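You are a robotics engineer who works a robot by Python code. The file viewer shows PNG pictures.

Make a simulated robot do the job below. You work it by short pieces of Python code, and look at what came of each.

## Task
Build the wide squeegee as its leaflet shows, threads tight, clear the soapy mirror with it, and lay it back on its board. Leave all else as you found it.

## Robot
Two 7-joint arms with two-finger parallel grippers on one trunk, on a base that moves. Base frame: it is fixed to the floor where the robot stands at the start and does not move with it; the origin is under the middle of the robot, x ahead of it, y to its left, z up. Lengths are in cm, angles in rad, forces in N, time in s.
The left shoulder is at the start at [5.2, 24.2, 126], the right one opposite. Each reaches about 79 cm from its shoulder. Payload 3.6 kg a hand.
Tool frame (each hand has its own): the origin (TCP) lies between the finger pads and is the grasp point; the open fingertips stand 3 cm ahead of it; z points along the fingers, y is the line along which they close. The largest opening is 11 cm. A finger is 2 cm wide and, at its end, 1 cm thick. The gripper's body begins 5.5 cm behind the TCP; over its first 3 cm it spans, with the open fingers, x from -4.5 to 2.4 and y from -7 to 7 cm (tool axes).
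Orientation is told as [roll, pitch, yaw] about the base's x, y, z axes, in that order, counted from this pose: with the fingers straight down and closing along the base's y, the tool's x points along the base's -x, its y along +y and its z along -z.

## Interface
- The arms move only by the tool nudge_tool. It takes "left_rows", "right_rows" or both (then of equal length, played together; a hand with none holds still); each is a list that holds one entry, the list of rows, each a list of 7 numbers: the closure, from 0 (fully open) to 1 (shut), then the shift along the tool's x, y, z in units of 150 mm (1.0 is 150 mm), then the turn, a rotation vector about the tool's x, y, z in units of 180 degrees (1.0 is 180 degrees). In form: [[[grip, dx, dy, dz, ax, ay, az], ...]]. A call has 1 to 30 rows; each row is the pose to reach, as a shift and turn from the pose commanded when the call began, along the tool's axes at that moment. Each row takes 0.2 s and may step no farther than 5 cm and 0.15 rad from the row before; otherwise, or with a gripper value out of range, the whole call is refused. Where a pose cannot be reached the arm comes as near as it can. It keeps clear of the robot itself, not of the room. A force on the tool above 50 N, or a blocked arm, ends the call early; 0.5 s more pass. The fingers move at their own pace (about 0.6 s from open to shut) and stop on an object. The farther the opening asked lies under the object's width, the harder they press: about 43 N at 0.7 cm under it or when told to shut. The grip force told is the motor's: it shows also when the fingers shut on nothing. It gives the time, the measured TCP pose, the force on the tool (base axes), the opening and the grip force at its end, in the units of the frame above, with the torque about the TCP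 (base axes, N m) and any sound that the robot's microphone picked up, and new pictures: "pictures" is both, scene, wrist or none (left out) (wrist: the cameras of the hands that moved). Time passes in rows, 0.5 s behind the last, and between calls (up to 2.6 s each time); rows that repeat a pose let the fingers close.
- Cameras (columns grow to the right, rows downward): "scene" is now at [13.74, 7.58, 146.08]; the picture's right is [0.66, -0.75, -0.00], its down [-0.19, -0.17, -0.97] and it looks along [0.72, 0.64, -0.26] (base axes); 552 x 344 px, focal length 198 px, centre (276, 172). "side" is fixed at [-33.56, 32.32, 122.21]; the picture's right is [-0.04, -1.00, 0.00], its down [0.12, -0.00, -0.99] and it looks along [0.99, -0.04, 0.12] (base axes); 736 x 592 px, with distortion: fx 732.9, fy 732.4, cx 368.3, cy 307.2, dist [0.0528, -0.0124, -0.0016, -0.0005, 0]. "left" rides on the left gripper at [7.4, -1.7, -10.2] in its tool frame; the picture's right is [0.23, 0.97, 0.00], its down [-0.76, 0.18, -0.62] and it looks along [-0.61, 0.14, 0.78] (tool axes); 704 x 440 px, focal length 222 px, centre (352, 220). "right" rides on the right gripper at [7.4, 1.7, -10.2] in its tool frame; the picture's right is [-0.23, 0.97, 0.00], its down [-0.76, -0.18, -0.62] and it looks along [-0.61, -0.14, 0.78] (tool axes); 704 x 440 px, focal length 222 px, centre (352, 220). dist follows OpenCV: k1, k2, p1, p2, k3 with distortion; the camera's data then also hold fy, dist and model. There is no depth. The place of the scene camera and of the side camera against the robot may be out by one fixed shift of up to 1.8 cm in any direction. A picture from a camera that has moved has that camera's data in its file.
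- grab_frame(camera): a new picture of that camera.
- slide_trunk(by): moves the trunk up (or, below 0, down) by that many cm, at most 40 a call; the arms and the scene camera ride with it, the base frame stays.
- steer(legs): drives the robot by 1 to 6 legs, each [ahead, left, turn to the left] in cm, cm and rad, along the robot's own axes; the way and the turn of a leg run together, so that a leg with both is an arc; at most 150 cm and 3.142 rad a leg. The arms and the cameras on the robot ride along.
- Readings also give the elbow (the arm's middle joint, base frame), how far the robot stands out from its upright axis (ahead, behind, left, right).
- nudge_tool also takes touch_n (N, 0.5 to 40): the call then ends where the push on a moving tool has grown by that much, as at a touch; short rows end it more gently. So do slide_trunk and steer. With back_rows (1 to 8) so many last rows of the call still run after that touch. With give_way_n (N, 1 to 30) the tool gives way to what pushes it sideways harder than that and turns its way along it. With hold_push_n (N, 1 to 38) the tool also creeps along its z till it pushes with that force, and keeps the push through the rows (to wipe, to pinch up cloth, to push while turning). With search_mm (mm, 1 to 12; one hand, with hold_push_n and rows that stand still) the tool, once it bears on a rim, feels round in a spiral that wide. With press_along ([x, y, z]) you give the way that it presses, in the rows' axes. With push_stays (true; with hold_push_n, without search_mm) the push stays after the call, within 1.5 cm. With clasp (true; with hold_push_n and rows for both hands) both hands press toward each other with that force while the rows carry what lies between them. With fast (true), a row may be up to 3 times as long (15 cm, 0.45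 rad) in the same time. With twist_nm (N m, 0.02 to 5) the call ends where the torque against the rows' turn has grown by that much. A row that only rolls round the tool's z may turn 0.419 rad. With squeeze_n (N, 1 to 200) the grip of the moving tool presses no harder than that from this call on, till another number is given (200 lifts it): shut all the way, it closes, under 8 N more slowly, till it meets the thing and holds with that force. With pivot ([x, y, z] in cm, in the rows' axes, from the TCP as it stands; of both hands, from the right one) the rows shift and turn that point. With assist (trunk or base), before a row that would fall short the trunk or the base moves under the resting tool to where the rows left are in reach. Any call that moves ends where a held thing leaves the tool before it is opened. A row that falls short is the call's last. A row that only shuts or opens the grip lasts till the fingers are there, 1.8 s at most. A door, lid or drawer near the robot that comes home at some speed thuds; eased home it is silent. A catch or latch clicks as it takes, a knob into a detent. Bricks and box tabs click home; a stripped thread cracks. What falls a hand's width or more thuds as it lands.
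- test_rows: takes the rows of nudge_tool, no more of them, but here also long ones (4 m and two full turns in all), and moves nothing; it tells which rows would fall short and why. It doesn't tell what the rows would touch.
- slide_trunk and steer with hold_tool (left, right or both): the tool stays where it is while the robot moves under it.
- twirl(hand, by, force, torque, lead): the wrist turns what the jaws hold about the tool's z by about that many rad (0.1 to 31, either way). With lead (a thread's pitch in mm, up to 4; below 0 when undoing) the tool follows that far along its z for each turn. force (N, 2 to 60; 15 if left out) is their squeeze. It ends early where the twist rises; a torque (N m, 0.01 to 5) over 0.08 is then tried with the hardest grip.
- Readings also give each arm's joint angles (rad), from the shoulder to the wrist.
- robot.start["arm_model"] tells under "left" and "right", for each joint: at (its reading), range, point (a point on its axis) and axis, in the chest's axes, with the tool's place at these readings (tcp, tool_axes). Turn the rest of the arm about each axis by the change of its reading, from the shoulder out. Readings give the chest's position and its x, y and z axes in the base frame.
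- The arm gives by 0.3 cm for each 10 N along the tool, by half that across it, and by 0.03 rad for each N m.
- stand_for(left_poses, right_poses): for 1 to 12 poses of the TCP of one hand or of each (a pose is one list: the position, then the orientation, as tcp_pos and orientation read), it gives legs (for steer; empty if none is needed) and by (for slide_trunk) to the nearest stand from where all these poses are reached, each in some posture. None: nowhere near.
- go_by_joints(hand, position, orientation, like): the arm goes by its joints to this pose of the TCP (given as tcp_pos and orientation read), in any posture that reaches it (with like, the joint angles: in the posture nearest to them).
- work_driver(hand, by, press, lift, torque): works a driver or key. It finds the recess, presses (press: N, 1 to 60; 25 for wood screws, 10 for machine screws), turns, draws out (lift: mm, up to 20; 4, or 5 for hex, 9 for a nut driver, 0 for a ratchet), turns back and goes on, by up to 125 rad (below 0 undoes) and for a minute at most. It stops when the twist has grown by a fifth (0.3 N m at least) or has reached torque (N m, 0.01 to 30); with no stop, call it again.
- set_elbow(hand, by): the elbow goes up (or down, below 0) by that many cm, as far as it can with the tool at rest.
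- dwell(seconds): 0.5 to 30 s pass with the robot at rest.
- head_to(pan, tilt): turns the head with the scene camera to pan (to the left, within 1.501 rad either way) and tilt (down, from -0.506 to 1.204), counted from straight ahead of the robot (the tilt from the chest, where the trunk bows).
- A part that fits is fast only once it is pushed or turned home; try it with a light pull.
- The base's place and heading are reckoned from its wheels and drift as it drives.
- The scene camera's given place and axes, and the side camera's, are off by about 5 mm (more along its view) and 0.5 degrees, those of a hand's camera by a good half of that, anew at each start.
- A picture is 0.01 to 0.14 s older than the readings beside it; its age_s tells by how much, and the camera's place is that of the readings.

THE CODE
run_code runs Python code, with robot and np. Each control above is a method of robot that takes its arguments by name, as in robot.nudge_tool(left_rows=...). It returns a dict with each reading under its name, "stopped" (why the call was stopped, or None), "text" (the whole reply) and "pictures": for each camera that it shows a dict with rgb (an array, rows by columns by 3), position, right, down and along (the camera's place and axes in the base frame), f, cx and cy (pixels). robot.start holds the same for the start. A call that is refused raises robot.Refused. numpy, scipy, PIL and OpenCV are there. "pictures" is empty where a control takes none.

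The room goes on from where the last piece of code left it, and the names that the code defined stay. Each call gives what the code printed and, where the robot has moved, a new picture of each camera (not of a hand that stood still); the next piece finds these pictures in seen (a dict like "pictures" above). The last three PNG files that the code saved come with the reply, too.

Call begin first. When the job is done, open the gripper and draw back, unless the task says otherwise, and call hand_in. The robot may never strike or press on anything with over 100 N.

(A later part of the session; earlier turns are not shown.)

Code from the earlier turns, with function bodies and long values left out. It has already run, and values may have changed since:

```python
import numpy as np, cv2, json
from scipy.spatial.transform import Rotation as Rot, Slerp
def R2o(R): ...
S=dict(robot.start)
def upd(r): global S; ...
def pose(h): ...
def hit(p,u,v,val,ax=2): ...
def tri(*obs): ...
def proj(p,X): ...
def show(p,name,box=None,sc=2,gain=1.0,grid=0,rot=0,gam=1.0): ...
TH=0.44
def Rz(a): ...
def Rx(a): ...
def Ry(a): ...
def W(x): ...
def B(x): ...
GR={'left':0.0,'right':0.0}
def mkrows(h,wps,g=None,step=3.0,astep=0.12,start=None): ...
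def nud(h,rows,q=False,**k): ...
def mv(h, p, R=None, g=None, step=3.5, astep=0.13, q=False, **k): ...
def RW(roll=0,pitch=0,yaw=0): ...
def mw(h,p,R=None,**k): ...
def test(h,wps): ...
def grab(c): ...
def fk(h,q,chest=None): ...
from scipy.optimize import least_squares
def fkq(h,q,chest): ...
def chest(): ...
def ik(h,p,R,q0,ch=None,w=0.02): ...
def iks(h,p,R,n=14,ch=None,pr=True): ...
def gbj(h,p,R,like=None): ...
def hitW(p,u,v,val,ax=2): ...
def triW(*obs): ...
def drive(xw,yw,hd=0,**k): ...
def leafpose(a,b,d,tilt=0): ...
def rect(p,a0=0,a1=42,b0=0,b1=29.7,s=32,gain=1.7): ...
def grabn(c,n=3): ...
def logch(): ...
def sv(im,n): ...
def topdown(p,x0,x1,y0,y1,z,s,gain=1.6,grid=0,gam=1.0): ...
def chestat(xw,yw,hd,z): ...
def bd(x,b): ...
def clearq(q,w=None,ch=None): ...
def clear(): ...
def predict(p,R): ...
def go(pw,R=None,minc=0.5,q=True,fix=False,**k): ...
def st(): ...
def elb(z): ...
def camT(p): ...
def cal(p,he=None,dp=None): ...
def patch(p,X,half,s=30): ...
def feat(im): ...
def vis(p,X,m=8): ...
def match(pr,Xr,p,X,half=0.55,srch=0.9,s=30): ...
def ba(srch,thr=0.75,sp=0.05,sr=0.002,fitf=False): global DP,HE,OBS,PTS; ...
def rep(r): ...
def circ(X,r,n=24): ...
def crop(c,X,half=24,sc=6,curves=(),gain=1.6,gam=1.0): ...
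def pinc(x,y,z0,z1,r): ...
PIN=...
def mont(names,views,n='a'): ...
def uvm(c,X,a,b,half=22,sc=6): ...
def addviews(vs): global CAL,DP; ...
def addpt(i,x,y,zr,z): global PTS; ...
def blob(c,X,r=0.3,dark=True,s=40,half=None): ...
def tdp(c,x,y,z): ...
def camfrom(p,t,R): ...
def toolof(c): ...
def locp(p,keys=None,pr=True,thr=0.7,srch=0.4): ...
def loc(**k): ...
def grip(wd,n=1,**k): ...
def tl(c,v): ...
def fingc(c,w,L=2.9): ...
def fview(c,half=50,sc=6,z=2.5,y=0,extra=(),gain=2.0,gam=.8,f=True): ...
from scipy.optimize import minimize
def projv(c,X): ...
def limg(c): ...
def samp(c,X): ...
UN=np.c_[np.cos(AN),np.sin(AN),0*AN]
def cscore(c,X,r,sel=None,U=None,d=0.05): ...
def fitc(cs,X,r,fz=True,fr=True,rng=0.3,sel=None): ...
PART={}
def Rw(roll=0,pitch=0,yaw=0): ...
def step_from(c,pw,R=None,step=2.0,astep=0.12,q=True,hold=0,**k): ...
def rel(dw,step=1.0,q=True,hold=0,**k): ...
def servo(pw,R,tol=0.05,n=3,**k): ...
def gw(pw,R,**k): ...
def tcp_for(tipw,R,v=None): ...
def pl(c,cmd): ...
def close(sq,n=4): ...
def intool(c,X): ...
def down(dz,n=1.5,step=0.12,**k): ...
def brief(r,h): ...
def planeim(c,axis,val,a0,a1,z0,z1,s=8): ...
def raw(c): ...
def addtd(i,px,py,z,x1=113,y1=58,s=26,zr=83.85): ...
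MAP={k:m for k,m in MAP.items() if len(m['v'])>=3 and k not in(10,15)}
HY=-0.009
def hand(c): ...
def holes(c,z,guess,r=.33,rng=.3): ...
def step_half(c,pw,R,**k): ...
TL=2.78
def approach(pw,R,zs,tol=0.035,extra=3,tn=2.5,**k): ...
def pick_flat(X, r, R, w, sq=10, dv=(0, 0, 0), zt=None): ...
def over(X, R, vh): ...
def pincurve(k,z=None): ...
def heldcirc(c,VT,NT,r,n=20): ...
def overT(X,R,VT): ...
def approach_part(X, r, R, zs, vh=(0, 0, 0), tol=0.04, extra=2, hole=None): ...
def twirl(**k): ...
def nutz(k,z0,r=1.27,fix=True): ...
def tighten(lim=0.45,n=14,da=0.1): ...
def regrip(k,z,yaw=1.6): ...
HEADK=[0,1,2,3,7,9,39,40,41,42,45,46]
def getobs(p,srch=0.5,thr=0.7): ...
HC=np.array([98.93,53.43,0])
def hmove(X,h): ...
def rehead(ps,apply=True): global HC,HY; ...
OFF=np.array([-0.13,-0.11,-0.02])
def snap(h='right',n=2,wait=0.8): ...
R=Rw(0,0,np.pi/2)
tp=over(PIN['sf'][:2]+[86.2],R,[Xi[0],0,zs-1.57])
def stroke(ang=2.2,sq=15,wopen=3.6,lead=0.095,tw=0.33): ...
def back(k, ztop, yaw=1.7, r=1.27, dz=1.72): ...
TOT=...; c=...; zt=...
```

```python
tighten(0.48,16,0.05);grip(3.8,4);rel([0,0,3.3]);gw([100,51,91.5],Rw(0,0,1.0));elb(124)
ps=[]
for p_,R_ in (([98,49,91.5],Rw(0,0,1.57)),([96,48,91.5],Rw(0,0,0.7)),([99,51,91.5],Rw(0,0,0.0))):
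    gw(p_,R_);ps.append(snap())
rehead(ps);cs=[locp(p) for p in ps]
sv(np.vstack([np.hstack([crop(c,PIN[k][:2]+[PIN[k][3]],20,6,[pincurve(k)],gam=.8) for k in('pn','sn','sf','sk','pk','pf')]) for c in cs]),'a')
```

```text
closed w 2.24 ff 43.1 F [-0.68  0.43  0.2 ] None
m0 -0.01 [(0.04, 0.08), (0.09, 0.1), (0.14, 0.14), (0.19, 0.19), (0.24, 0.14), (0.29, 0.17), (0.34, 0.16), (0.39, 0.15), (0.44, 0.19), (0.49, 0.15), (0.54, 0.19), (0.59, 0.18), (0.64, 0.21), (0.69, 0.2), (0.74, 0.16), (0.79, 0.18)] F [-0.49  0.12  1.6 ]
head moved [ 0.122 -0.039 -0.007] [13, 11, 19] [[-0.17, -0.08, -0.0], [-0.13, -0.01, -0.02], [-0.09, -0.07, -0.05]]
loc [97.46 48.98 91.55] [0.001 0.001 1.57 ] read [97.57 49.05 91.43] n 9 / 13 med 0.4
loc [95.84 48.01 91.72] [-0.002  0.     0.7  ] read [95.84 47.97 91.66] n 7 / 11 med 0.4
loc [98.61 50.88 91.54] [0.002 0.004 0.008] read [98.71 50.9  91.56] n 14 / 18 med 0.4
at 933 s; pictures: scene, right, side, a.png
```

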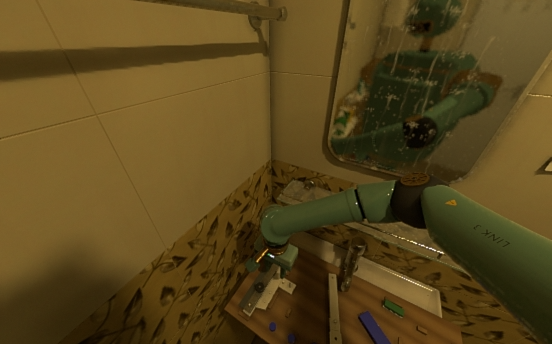

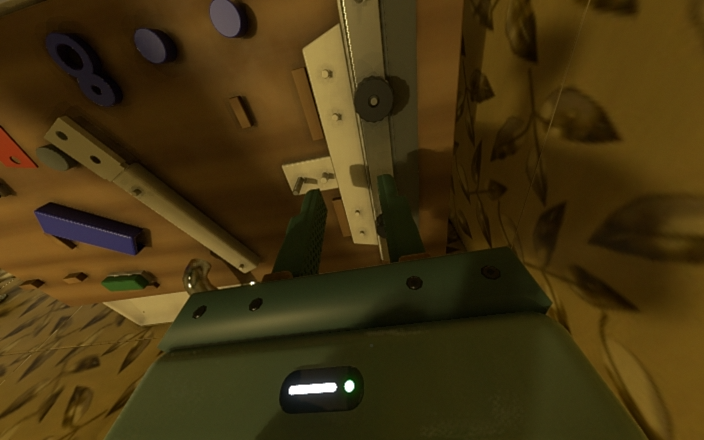

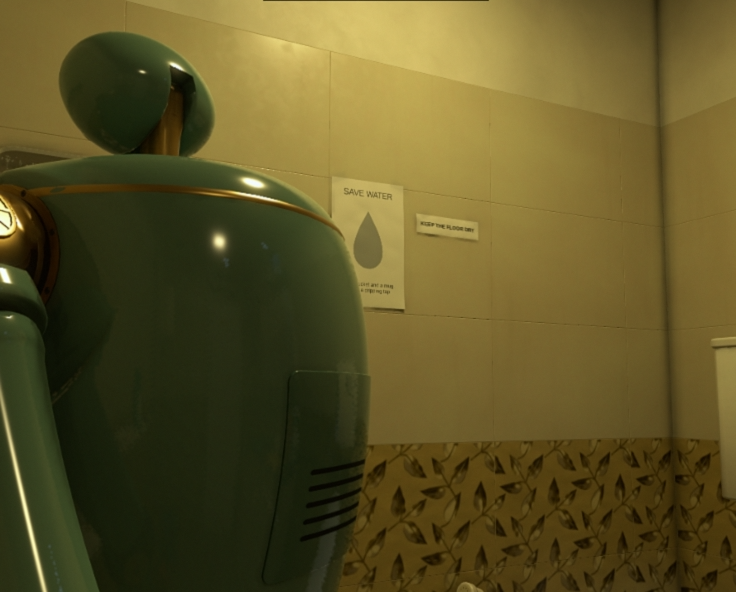

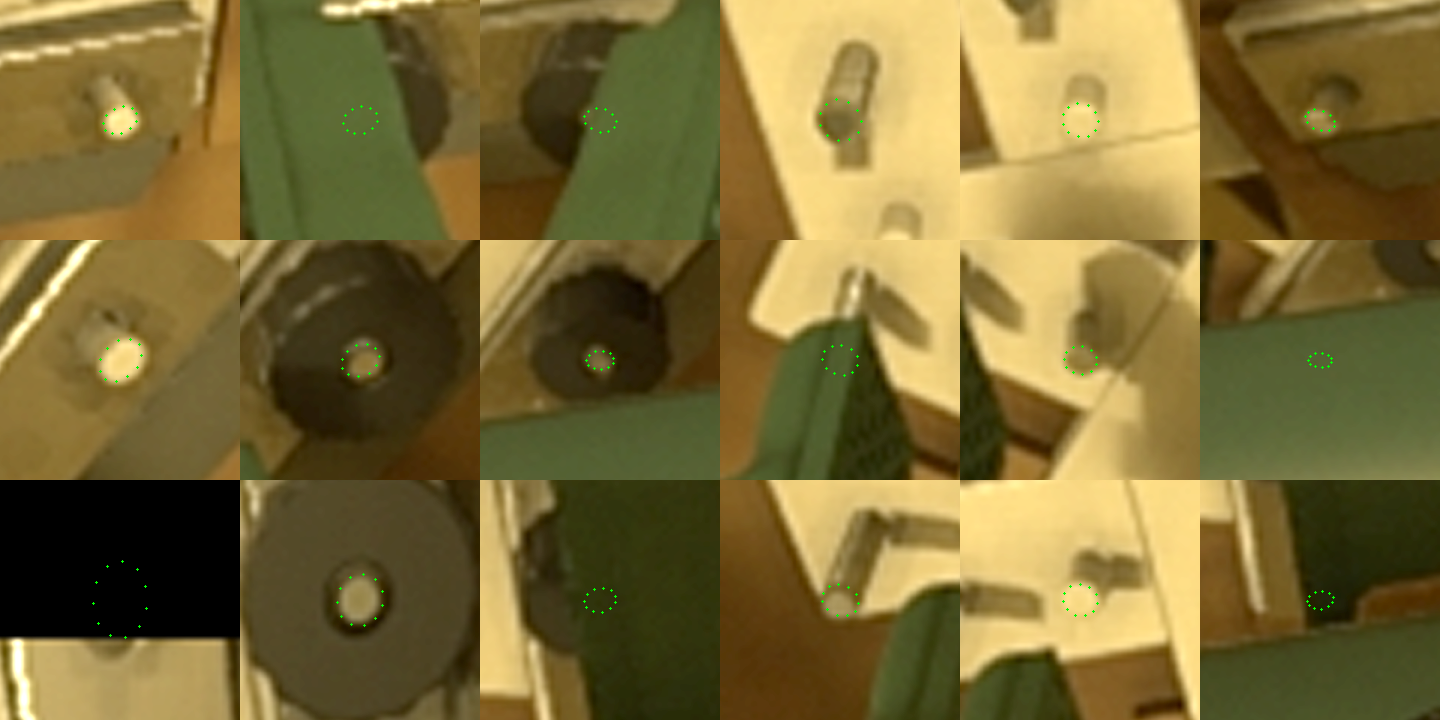

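```python
OFF=OFF+np.array([-0.13,-0.05,-0.02])
R=Rw(0,0,1.7);gw([98,52,91.5],R);upd(robot.set_elbow(hand='right',by=float(113-S['right_elbow'][2])))
tp=np.array(PIN['sf'][:2]+[88.0]);gw(tp+[-1.5,0,3],R,touch_n=4,step=1.5);c=loc();step_from(c,tp+[0,0,2.5],R,step=.4,touch_n=3);st()
c=approach(tp[:2],R,[89.2,88.3,87.95],tol=.06,extra=2)
im1=fview(c,35,9,f=False,gain=2.5,gam=.6)
o=tighten(0.48,24,0.07);sv(im1,'a')
```

```text
loc [102.96  53.05  91.1 ] [-0.006 -0.001  1.701] read [102.96  52.96  91.05] n 5 / 11 med 0.8
tcp [104.97  53.32  90.45] [0.002 0.002 1.701] F [-0.38 -0.81 -0.5 ] w 3.81 elb [ 99.82  24.96 114.32] q [ 0.99  0.23 -1.16  1.07  1.47 -1.77  0.31] (0.3, 'wrist', 'glass')
 z 89.2 err [ 0.049 -0.059] [ 0.001  0.004 -0.002] n 5 F [ 0.14 -0.4   0.1 ]
 z 88.27 err [0.052 0.027] [ 0.001  0.004 -0.003] n 3 F [-0.73  0.79  0.3 ]
 z 87.98 err [0.    0.037] [-0.004  0.001  0.002] n 5 F [0.22 0.23 0.3 ]
closed w 2.22 ff 42.8 F [-0.89 -0.24  0.4 ] None
m0 0.0 [(0.07, 0.24), (0.14, 0.22), (0.2, 0.28), (0.27, 0.21), (0.35, 0.18), (0.42, 0.23), (0.49, 0.27), (0.55, 0.29), (0.63, 0.29), (0.7, 0.3), (0.76, 0.3), (0.84, 0.32), (0.9, 0.32), (0.95, 0.7)] F [-1.11 -0.47  3.6 ]
at 967 s; pictures: scene, right, side, a.png
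```

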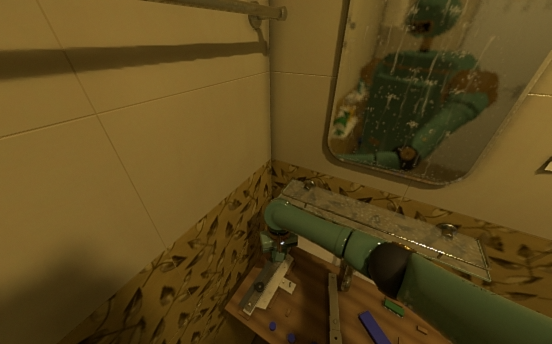

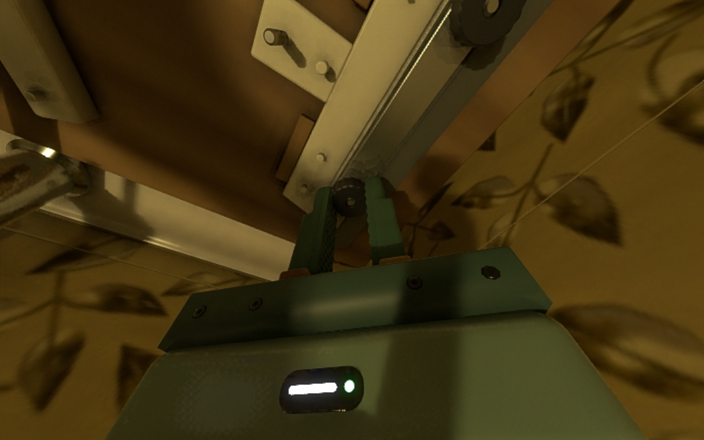

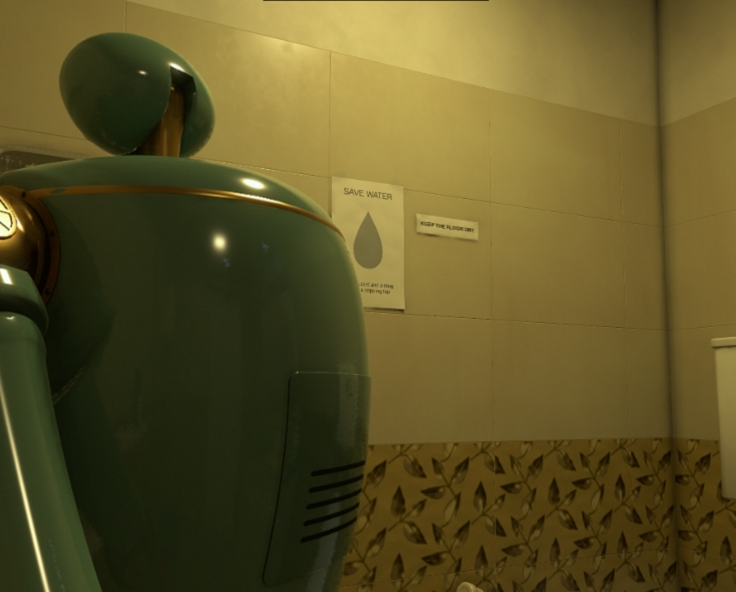

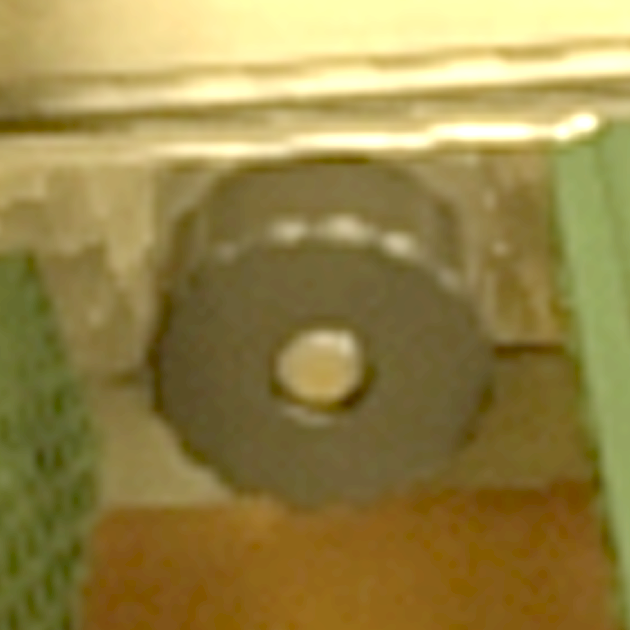

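```python
grip(3.8,4);rel([-.1,0,3.3]);R=Rw(0,0,1.6);gw([99,52,91.3],R);gw(PIN['sn'][:2]+[91],R)
c=approach(PIN['sn'][:2],R,[89.2,88.3,87.95],tol=.06,extra=2)
o=tighten(0.45,20,0.035);grip(3.8,4);rel([0,0,3.5]);elb(124)
ps=[]
for p_,R_ in (([98,46,93],Rw(0,0,1.57)),([96,45,93],Rw(0,0,0.7)),([99,47,93],Rw(0,0,0.0)),([94,35,93],Rw(0,0,0.3))):
    gw(p_,R_);ps.append(snap())
rehead(ps);cs=[locp(p) for p in ps]
sv(topdown(cs[3],83,113,12,60,83.85,28,grid=2,gam=.8),'a')
```

```text
z 89.18 err [0.171 0.064] [ 0.     0.002 -0.002] n 9 F [0.48 0.32 0.1 ]
 z 88.32 err [0.085 0.015] [ 0.     0.002 -0.001] n 8 F [0.39 0.37 0.  ]
 z 87.88 err [ 0.076 -0.009] [ 0.     0.001 -0.003] n 7 F [ 0.24 -0.67  0.3 ]
 z 87.96 err [-0.021 -0.074] [0.001 0.001 0.007] n 8 F [-0.19  0.31 -0.5 ]
 z 88.01 err [0.008 0.03 ] [0.    0.002 0.007] n 7 F [ 0.22  0.01 -0.1 ]
closed w 2.35 ff 43.2 F [-1.61  0.1  -0.2 ] None
m0 -0.02 [(0.02, 0.48)] F [-0.34 -0.72 -0.2 ]
head moved [ 0.158 -0.023 -0.005] [8, 14, 15, 12] [[-0.04, 0.02, -0.02], [-0.02, 0.03, 0.0], [0.05, -0.05, 0.02], [0.1, -0.02, 0.05]]
loc [97.73 45.98 93.13] [-0.    -0.003  1.571] read [97.74 45.92 93.22] n 5 / 7 med 0.4
loc [95.62 44.95 92.88] [0.004 0.001 0.699] read [95.61 44.87 92.88] n 8 / 14 med 0.3
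loc [98.81 46.99 92.86] [-0.     0.006  0.003] read [98.76 47.05 92.78] n 9 / 15 med 0.4
loc [93.62 34.86 93.02] [-0.008 -0.002  0.305] read [93.54 34.93 92.94] n 8 / 10 med 0.5
at 997 s; pictures: scene, right, side, a.png
```

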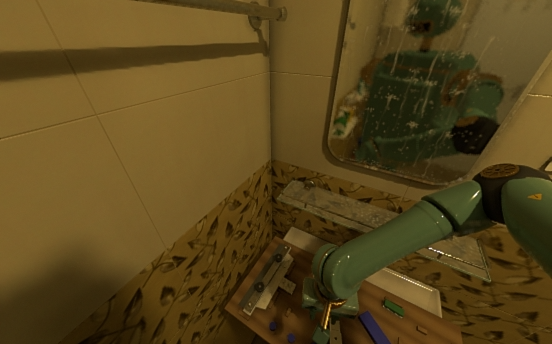

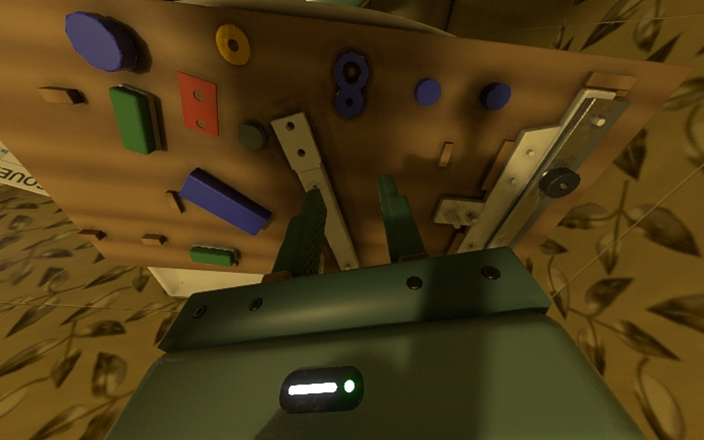

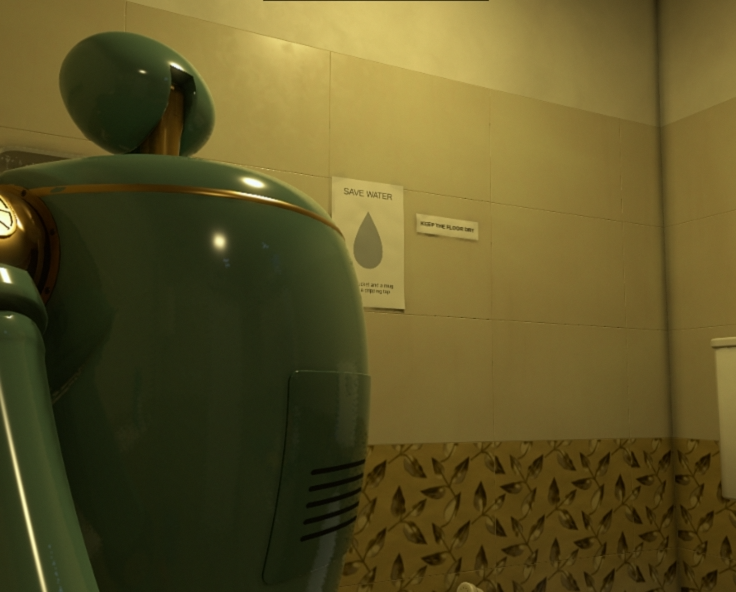

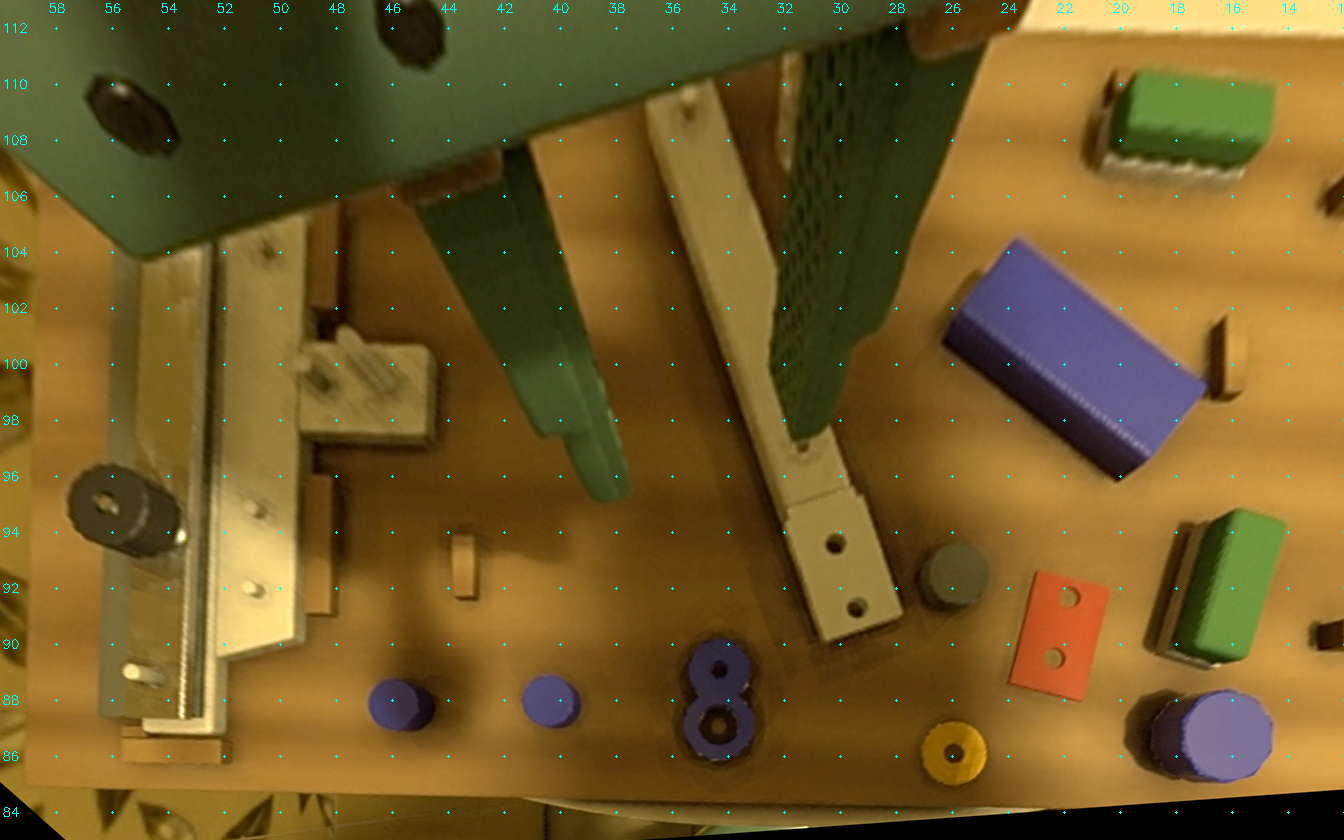

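```python
for p in ps: p['tcp']=p['tcp']-OFF;p['position']=p['position']-OFF
OFF=np.zeros(3)
def refit(ps,apply=True,srch=0.6):
    global HC,HY
    D=[getobs(p,srch) for p in ps]
    def f(x):
        out=[x[:6]/[1,1,.05,1,1,.05],(x[:3]-x[3:6])/[.5,.5,.03]]
        for i,(p,(t0,Rm,obs)) in enumerate(zip(ps,D)):
            y=x[6+6*i:12+6*i];cc=camfrom(p,t0+y[:3],Rot.from_rotvec(y[3:]).as_matrix()@Rm)
            e=np.array([proj(cc,B(hmove(MAP[k]['X'],x[:3] if k in HEADK else x[3:6])))-u for k,u in obs]).reshape(-1,2)/0.3
            nr=np.linalg.norm(e,axis=1,keepdims=True)+1e-9;e=e*np.sqrt(4*np.log1p(nr**2/4))/nr if ROB else e
            out+=[e.ravel(),y[:3]/.06,y[3:]/.0015]
        return np.concatenate(out)
    x=np.zeros(6+6*len(ps))
    for ROB in (False,True): x=least_squares(f,x,x_scale=[.1,.1,.005]*2+([.1]*3+[.002]*3)*len(ps)).x
    h,b=x[:3],x[3:6];print('head',h.round(4),'board',b.round(4),[len(d[2]) for d in D],x[6:].reshape(-1,6)[:,:3].round(2).tolist())
    if apply:
        for k in MAP: MAP[k]['X']=hmove(MAP[k]['X'],h if k in HEADK else b)
        for k in PIN: PIN[k][:2]=[float(v) for v in hmove(PIN[k][:2]+[0],h)[:2]]
        for k in PART: PART[k]=(hmove(PART[k][0],b),PART[k][1])
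        HC=HC+[h[0],h[1],0];HY+=h[2]
refit(ps);refit(ps,srch=.35);cs=[locp(p) for p in ps];print(HY,{k:np.round(v[:2],2).tolist() for k,v in PIN.items()})
sv(np.vstack([np.hstack([crop(c,PIN[k][:2]+[PIN[k][3]],20,6,[pincurve(k)],gam=.8) for k in('pn','sn','sf','sk','pk','pf')]) for c in cs]),'a')
```

```text
head [ 0.302  0.025 -0.002] board [ 0.586 -0.034 -0.015] [6, 14, 15, 12] [[-0.04, 0.03, -0.03], [-0.03, 0.02, -0.03], [0.03, -0.04, -0.0], [0.03, -0.01, -0.01]]
head [ 0.002 -0.002 -0.   ] board [ 0.011 -0.008 -0.   ] [7, 13, 15, 10] [[-0.05, 0.03, -0.04], [-0.02, 0.02, -0.03], [0.04, -0.05, -0.0], [0.03, -0.01, -0.0]]
loc [98.02 46.01 93.15] [-0.    -0.003  1.57 ] read [98.04 45.96 93.26] n 7 / 7 med 0.3
loc [95.91 44.97 92.86] [ 0.003 -0.     0.697] read [95.91 44.9  92.92] n 12 / 13 med 0.2
loc [99.09 47.02 92.86] [0.001 0.006 0.   ] read [99.06 47.08 92.82] n 14 / 15 med 0.3
loc [93.86 34.94 92.98] [-0.008 -0.002  0.3  ] read [93.84 34.96 92.98] n 5 / 10 med 0.7
-0.03584227105329519 {'pn': [89.05, 53.77], 'sn': [94.17, 53.56], 'sf': [105.13, 53.18], 'pf': [110.21, 52.97], 'sk': [99.33, 46.09], 'pk': [99.42, 48.35], 'g1': [92.14, 50.78], 'g2': [94.93, 50.69], 'g3': [104.1, 50.34], 'g4': [106.9, 50.23]}
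at 997 s; pictures: a.png
```

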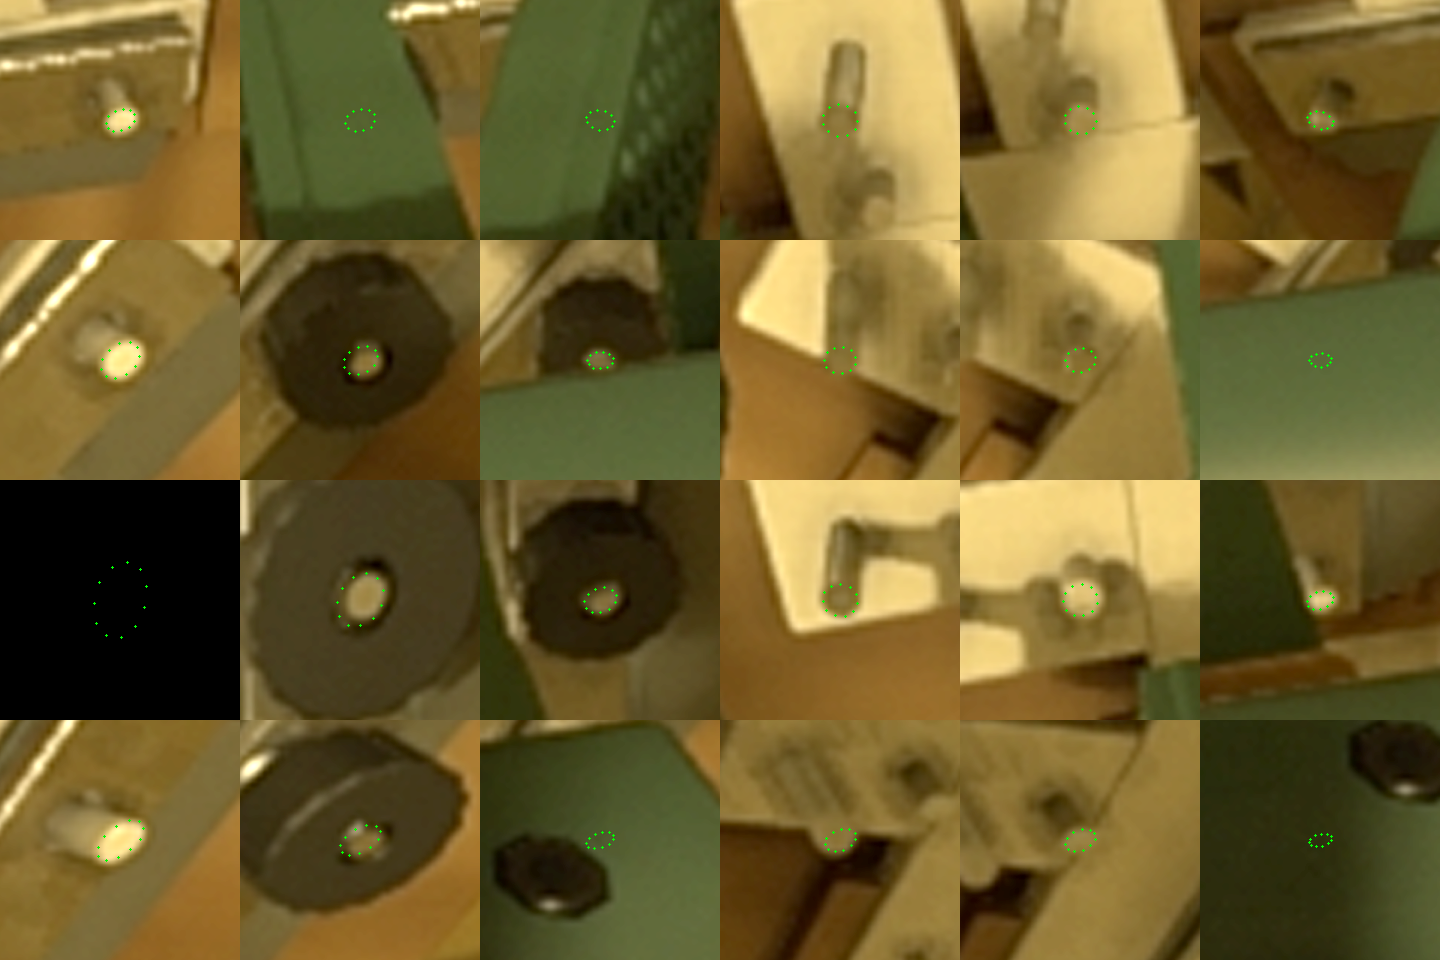

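```python
def cylfit(c,X,r,hgt,rng=.25):
    # silhouette of an upright cylinder: far arc of the top, near arc of the bottom
    X=np.array(X,float);cam=Rz(-TH)@c['position'];u=(X-cam)[:2];u/=np.linalg.norm(u);dot=UN[:,:2]@u
    far=dot>0.45;near=dot<-0.45
    f=lambda v:-(cscore(c,X+[v[0],v[1],0],r,far)+cscore(c,X+[v[0],v[1],-hgt],r,near))
    g=np.arange(-rng,rng+.01,.04);v=min(((a,b) for a in g for b in g),key=f)
    v=minimize(f,v,method='Nelder-Mead',options=dict(initial_simplex=np.array(v)+np.vstack([np.zeros(2),np.eye(2)*.03]),xatol=.003,fatol=1e-5)).x
    return X+[v[0],v[1],0]
def cylcurves(X,r,hgt): return [(circ(X,r),(0,255,0)),(circ(np.array(X)-[0,0,hgt],r),(255,0,0))]
def pick_cyl(X,r,hgt,R,w,ztip,sq=40,xoff=0.0,tol=.06):
    grip(w,3);X=np.array(X,float);tgt=lambda X:overT([X[0],X[1],ztip],R,[xoff,0,TL])
    gw(tgt(X)+[0,0,3.8],R);c=loc(pr=False);X=cylfit(c,X,r,hgt,.5);print('part',X.round(2))
    for dz in (2.0,1.0,0.3,0,0):
        tp=tgt(X);e=tp-c['tw']
        if dz==0 and np.linalg.norm(e)<tol*1.5: break
        r_=step_half(c,tp+[0,0,dz],R,step=.6,touch_n=3);c=loc(pr=False);X=cylfit(c,X,r,hgt,.15);print(' ',X.round(2),(tgt(X)-c['tw']).round(2),c['n'])
    V0=intool(c,X);close(sq);c=loc(pr=False);X1=cylfit(c,X,r,hgt,.2);V1=intool(c,X1);print('in tool before',V0.round(3),'after',V1.round(3))
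    N=c['Rw'].T@[0,0,1];rel([0,0,1.5],step=.4);c2=loc(pr=False);return c,c2,V0,V1,N
R=Rw(0,0,0.15);gw([91,42,91],R)
c,c2,V0,V1,N=pick_cyl(PART['capn'][0],.89,1.08,R,2.9,83.45)
sv(np.hstack([fview(k,35,9,f=False,extra=cylcurves(tl(k,V1),.89,1.08),gam=.65) for k in (c,c2)]),'a')
```

```text
part [88.11 45.82 84.24]
  [88.12 45.81 84.24] [ 0.12  0.1  -1.89] 5
  [88.12 45.82 84.24] [-0.14  0.07 -0.97] 6
  [88.11 45.78 84.24] [-0.05  0.01 -0.28] 6
  [88.12 45.78 84.24] [ 0.13 -0.04  0.09] 5
  [88.15 45.85 84.24] [ 0.05  0.14 -0.14] 5
closed w 1.64 ff 43.3 F [-0.86  0.52 -1.1 ] None
in tool before [-0.068  0.13   2.125] after [-0.064 -0.056  2.093]
at 1013 s; pictures: scene, right, side, a.png
```

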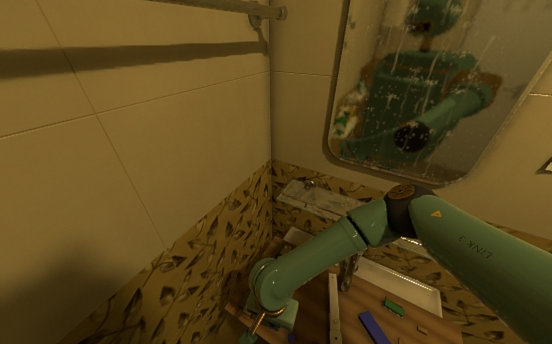

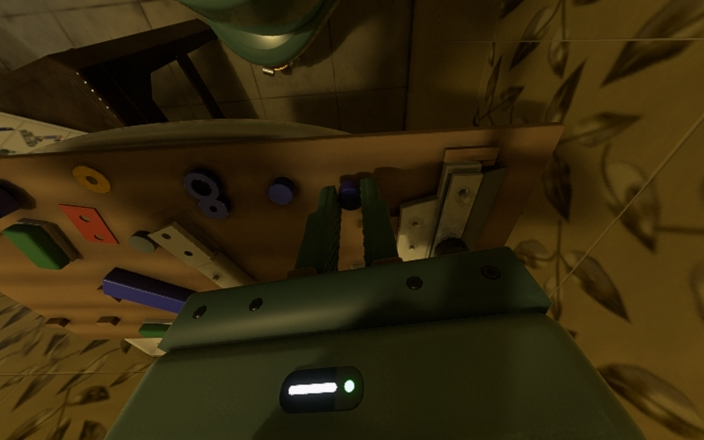

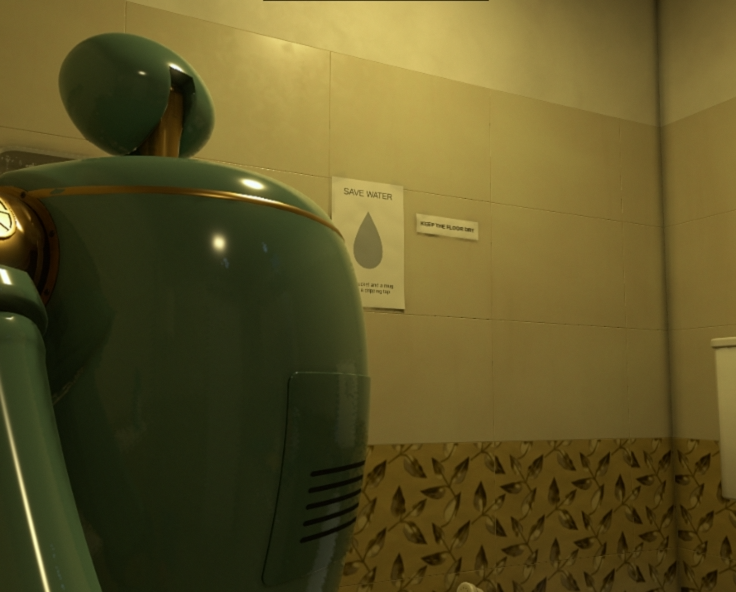

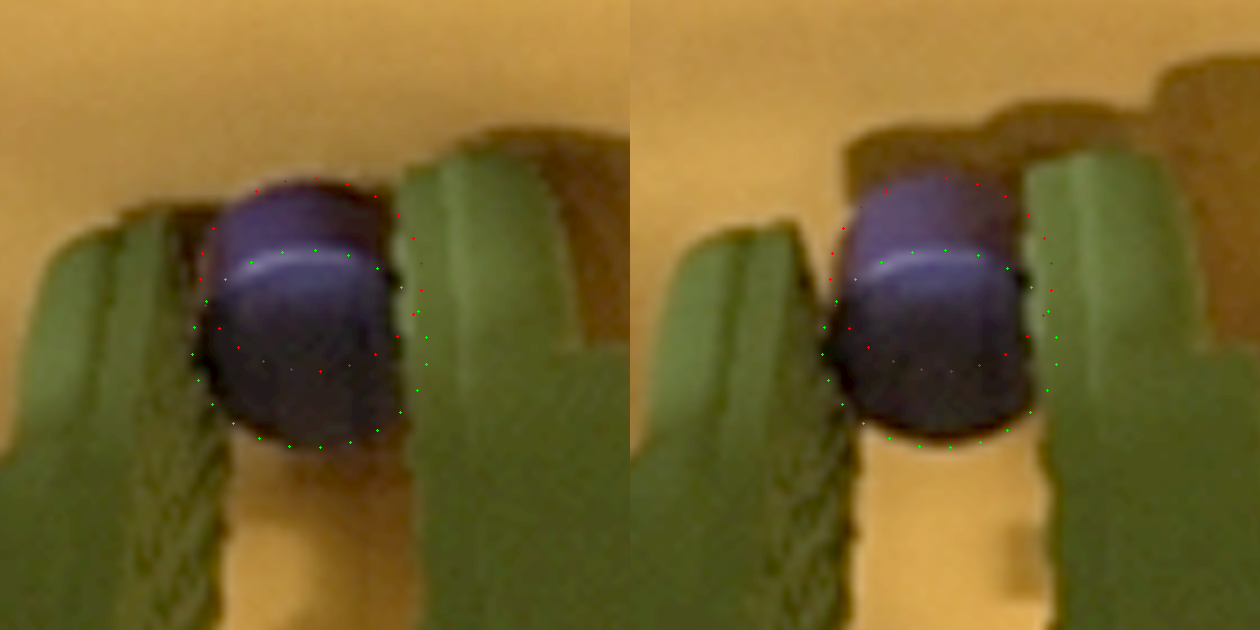

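```python
VB=np.array([-0.055,-0.02,3.18]);R=Rw(0,0,1.2)
tp=overT(PIN['pn'][:2]+[85.35],R,VB);print(tp)
rel([0,0,3.5]);gw(tp+[0,0,3.0],R);c=loc();im1=crop(c,PIN['pn'][:2]+[85.35],35,9,[pincurve('pn')],gam=.8)
c=approach(tp[:2],R,[tp[2]+1.2,tp[2]+.6,tp[2]+.25],tol=.04,extra=3)
r=step_half(c,tp-[0,0,.9],R,step=.08,touch_n=4,q=False);c=loc();print(c['F'])
r=nud('right',[[1,0,0,0,0,0,0]]*8,hold_push_n=8);c=loc();print(c['F'],c['w'])
sv(np.hstack([im1,fview(c,35,9,f=False,extra=cylcurves(tl(c,VB-[0,0,1.08]),.89,1.08),gam=.65)]),'a')
```

```text
[89.01  53.727 88.53 ]
loc [89.16 53.77 91.53] [0.006 0.    1.198] read [89.14 53.7  91.51] n 13 / 14 med 0.35
 z 89.79 err [ 0.02  -0.178] [ 0.005 -0.002  0.001] n 14 F [ 0.53  0.42 -0.1 ]
 z 89.12 err [ 0.086 -0.069] [0.002 0.005 0.002] n 14 F [ 0.49 -0.12 -0.8 ]
 z 88.73 err [0.034 0.001] [0.002 0.006 0.002] n 13 F [ 0.29  0.86 -0.7 ]
right W [89.04 53.76 87.76] ori [0.    0.001 1.206] F [-0.27 -0.1  -0.5 ] M [-0.    0.01  0.01] w 1.64 elb [100.  31. 121.] []
loc [89.06 53.64 87.73] [-0.001  0.002  1.203] read [89.04 53.76 87.75] n 9 / 14 med 0.6
[-0.87  0.74 -0.2 ]
right W [89.14 53.7  87.74] ori [-0.002  0.001  1.204] F [ 0.67 -1.86  8.6 ] M [-0.05  0.03  0.  ] w 1.64 elb [ 99.  31. 120.] ['heard: snap']
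loc [89.05 53.67 87.67] [-0.001  0.001  1.204] read [89.13 53.7  87.74] n 8 / 12 med 0.6
[ 0.49 -1.78  7.8 ] 1.64
at 1029 s; pictures: scene, right, side, a.png
```

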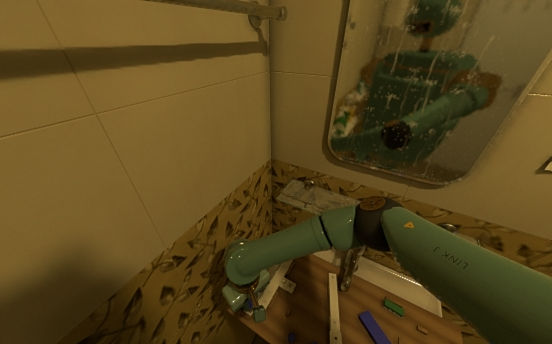

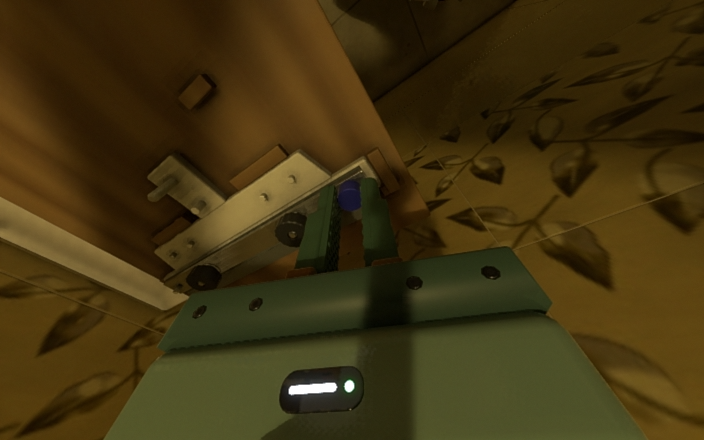

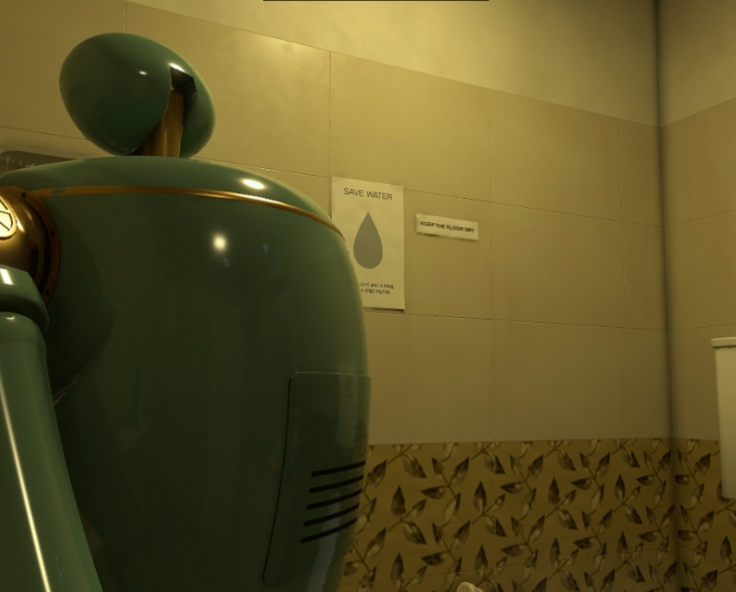

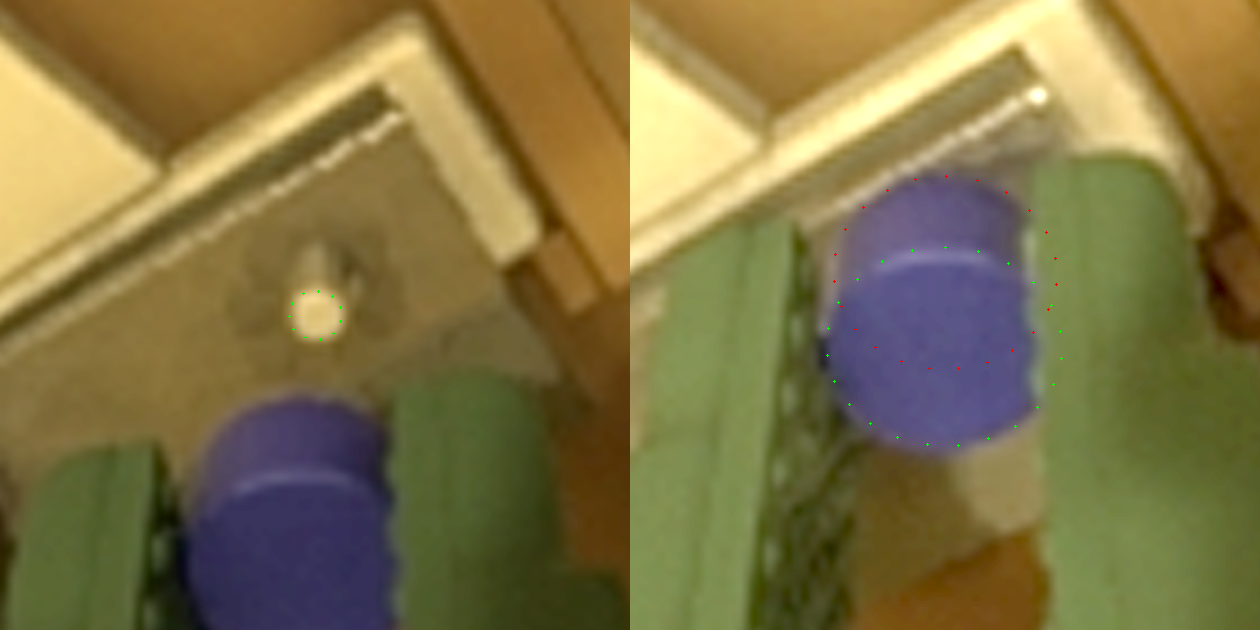

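```python
rel([0,0,.2],step=.1);grip(2.9,4);rel([0,0,3.5]);c=loc()
im0=crop(c,PIN['pn'][:2]+[85.6],35,9,cylcurves(PIN['pn'][:2]+[85.6],.89,1.08),gam=.8)
Rt=Rw(0,-0.33,1.2);gw([89,42,91],Rt);elb(124)
c,c2,V0,V1,N=pick_cyl(PART['capf'][0],.89,1.08,Rt,2.9,83.5,xoff=0.3)
sv(np.hstack([im0]+[fview(k,35,9,f=False,extra=cylcurves(tl(k,V1),.89,1.08),gam=.65) for k in (c2,)]),'a')
```

```text
loc [88.92 53.84 91.06] [-0.002  0.001  1.203] read [89.   53.83 90.94] n 12 / 15 med 0.5
part [88.23 40.46 84.24]
  [88.21 40.41 84.24] [-0.24  0.06 -1.95] 3
  [88.22 40.39 84.24] [ 0.12  0.01 -0.97] 4
  [88.19 40.4  84.24] [-0.16 -0.04 -0.3 ] 3
  [88.19 40.37 84.24] [ 0.1  -0.04  0.  ] 3
  [88.19 40.41 84.24] [0.04 0.08 0.02] 3
closed w 1.67 ff 43.4 F [-0.18  0.09  1.3 ] None
in tool before [-0.034 -0.004  2.088] after [ 0.028 -0.032  2.072]
at 1049 s; pictures: scene, right, side, a.png
```

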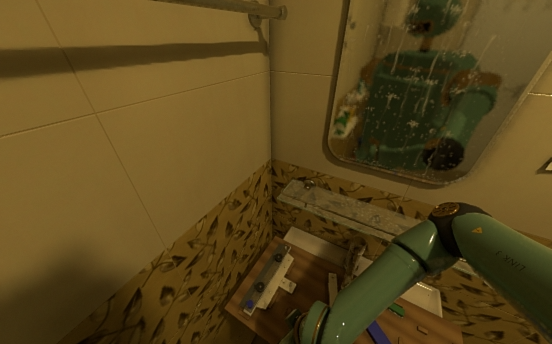

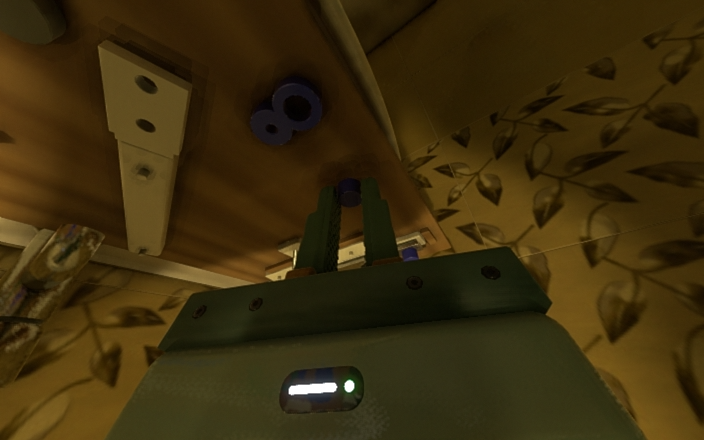

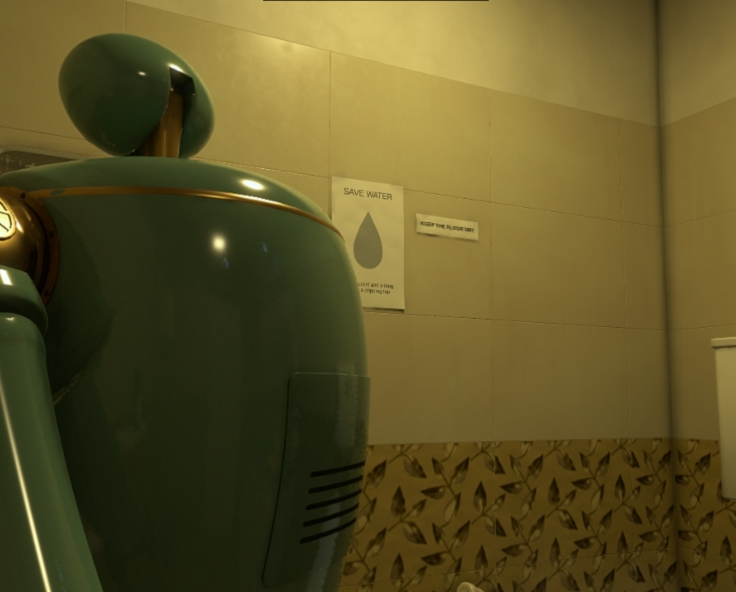

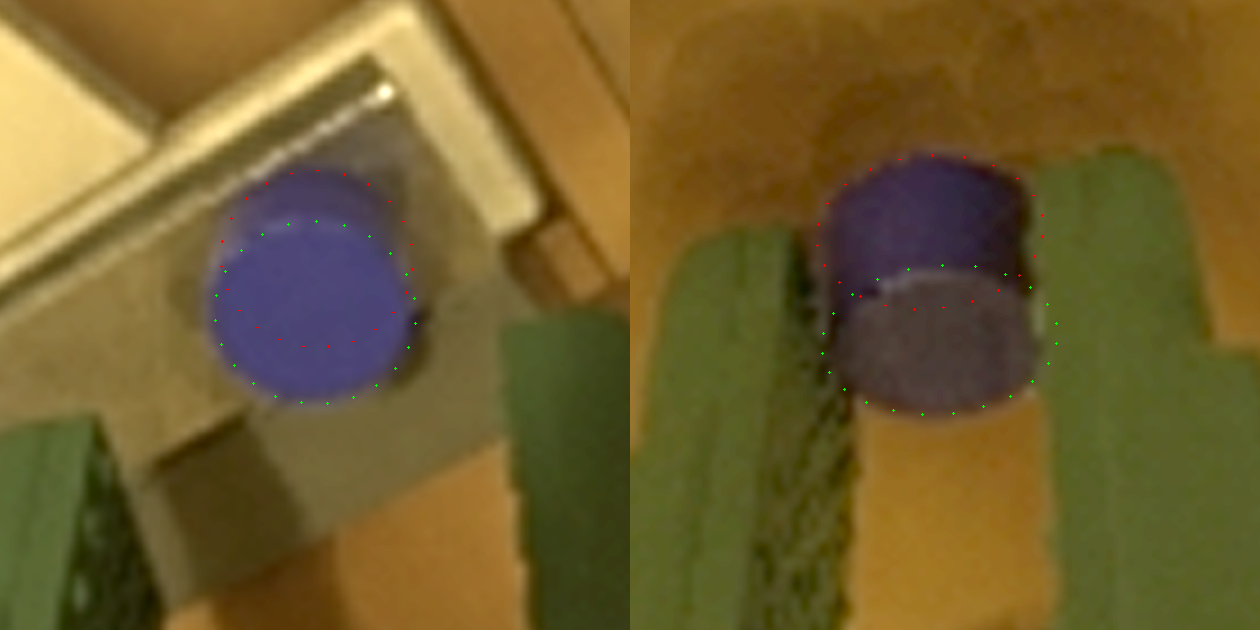

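```python
VB=V1-1.08*N;VB[1]=-0.02;print(VB);Rt=Rw(0,-0.33,0.0)
tp=overT(PIN['pf'][:2]+[85.35],Rt,VB);print(tp)
rel([0,0,4]);gw([97,46,92],Rw(0,-0.33,0.4));elb(125);gw(tp+[-2,0,3.0],Rt);gw(tp+[0,0,2.6],Rt,touch_n=4);st();ims=[]
for dz in (2.2,1.6,1.2):
    c=approach(tp[:2],Rt,[tp[2]+dz],extra=0);X,r_=fitc([c],PIN['pf'][:2]+[85.35],.21,fz=False,fr=False,rng=.12);print((X[:2]-PIN['pf'][:2]).round(3))
    ims.append(crop(c,PIN['pf'][:2]+[85.35],22,10,[pincurve('pf'),(circ(PIN['pf'][:2]+[84.55],.33,12),(255,0,0))],gam=.8))
sv(np.hstack(ims),'a')
```

```text
[ 0.379 -0.02   3.094]
[109.561  52.993  88.399]
tcp [109.42  52.9   91.05] [-0.002 -0.336  0.003] F [0.75 0.42 0.2 ] w 1.68 elb [102.89  27.74 122.92] q [ 1.38  0.25 -1.96  1.15  1.52 -1.33  2.22] (0.7, 'wrist', 'glass')
 z 90.52 err [ 0.015 -0.002] [-0.001 -0.005  0.005] n 3 F [-0.27  0.13 -0.3 ]
[-0.006  0.131]
 z 89.99 err [-0.101  0.141] [-0.003 -0.005 -0.002] n 3 F [ 1.21 -0.02 -0.2 ]
[-0.237 -0.045]
 z 89.67 err [-0.033 -0.011] [ 0.001  0.005 -0.004] n 2 F [0.4  0.14 0.2 ]
[ 0.009 -0.046]
at 1062 s; pictures: scene, right, side, a.png
```

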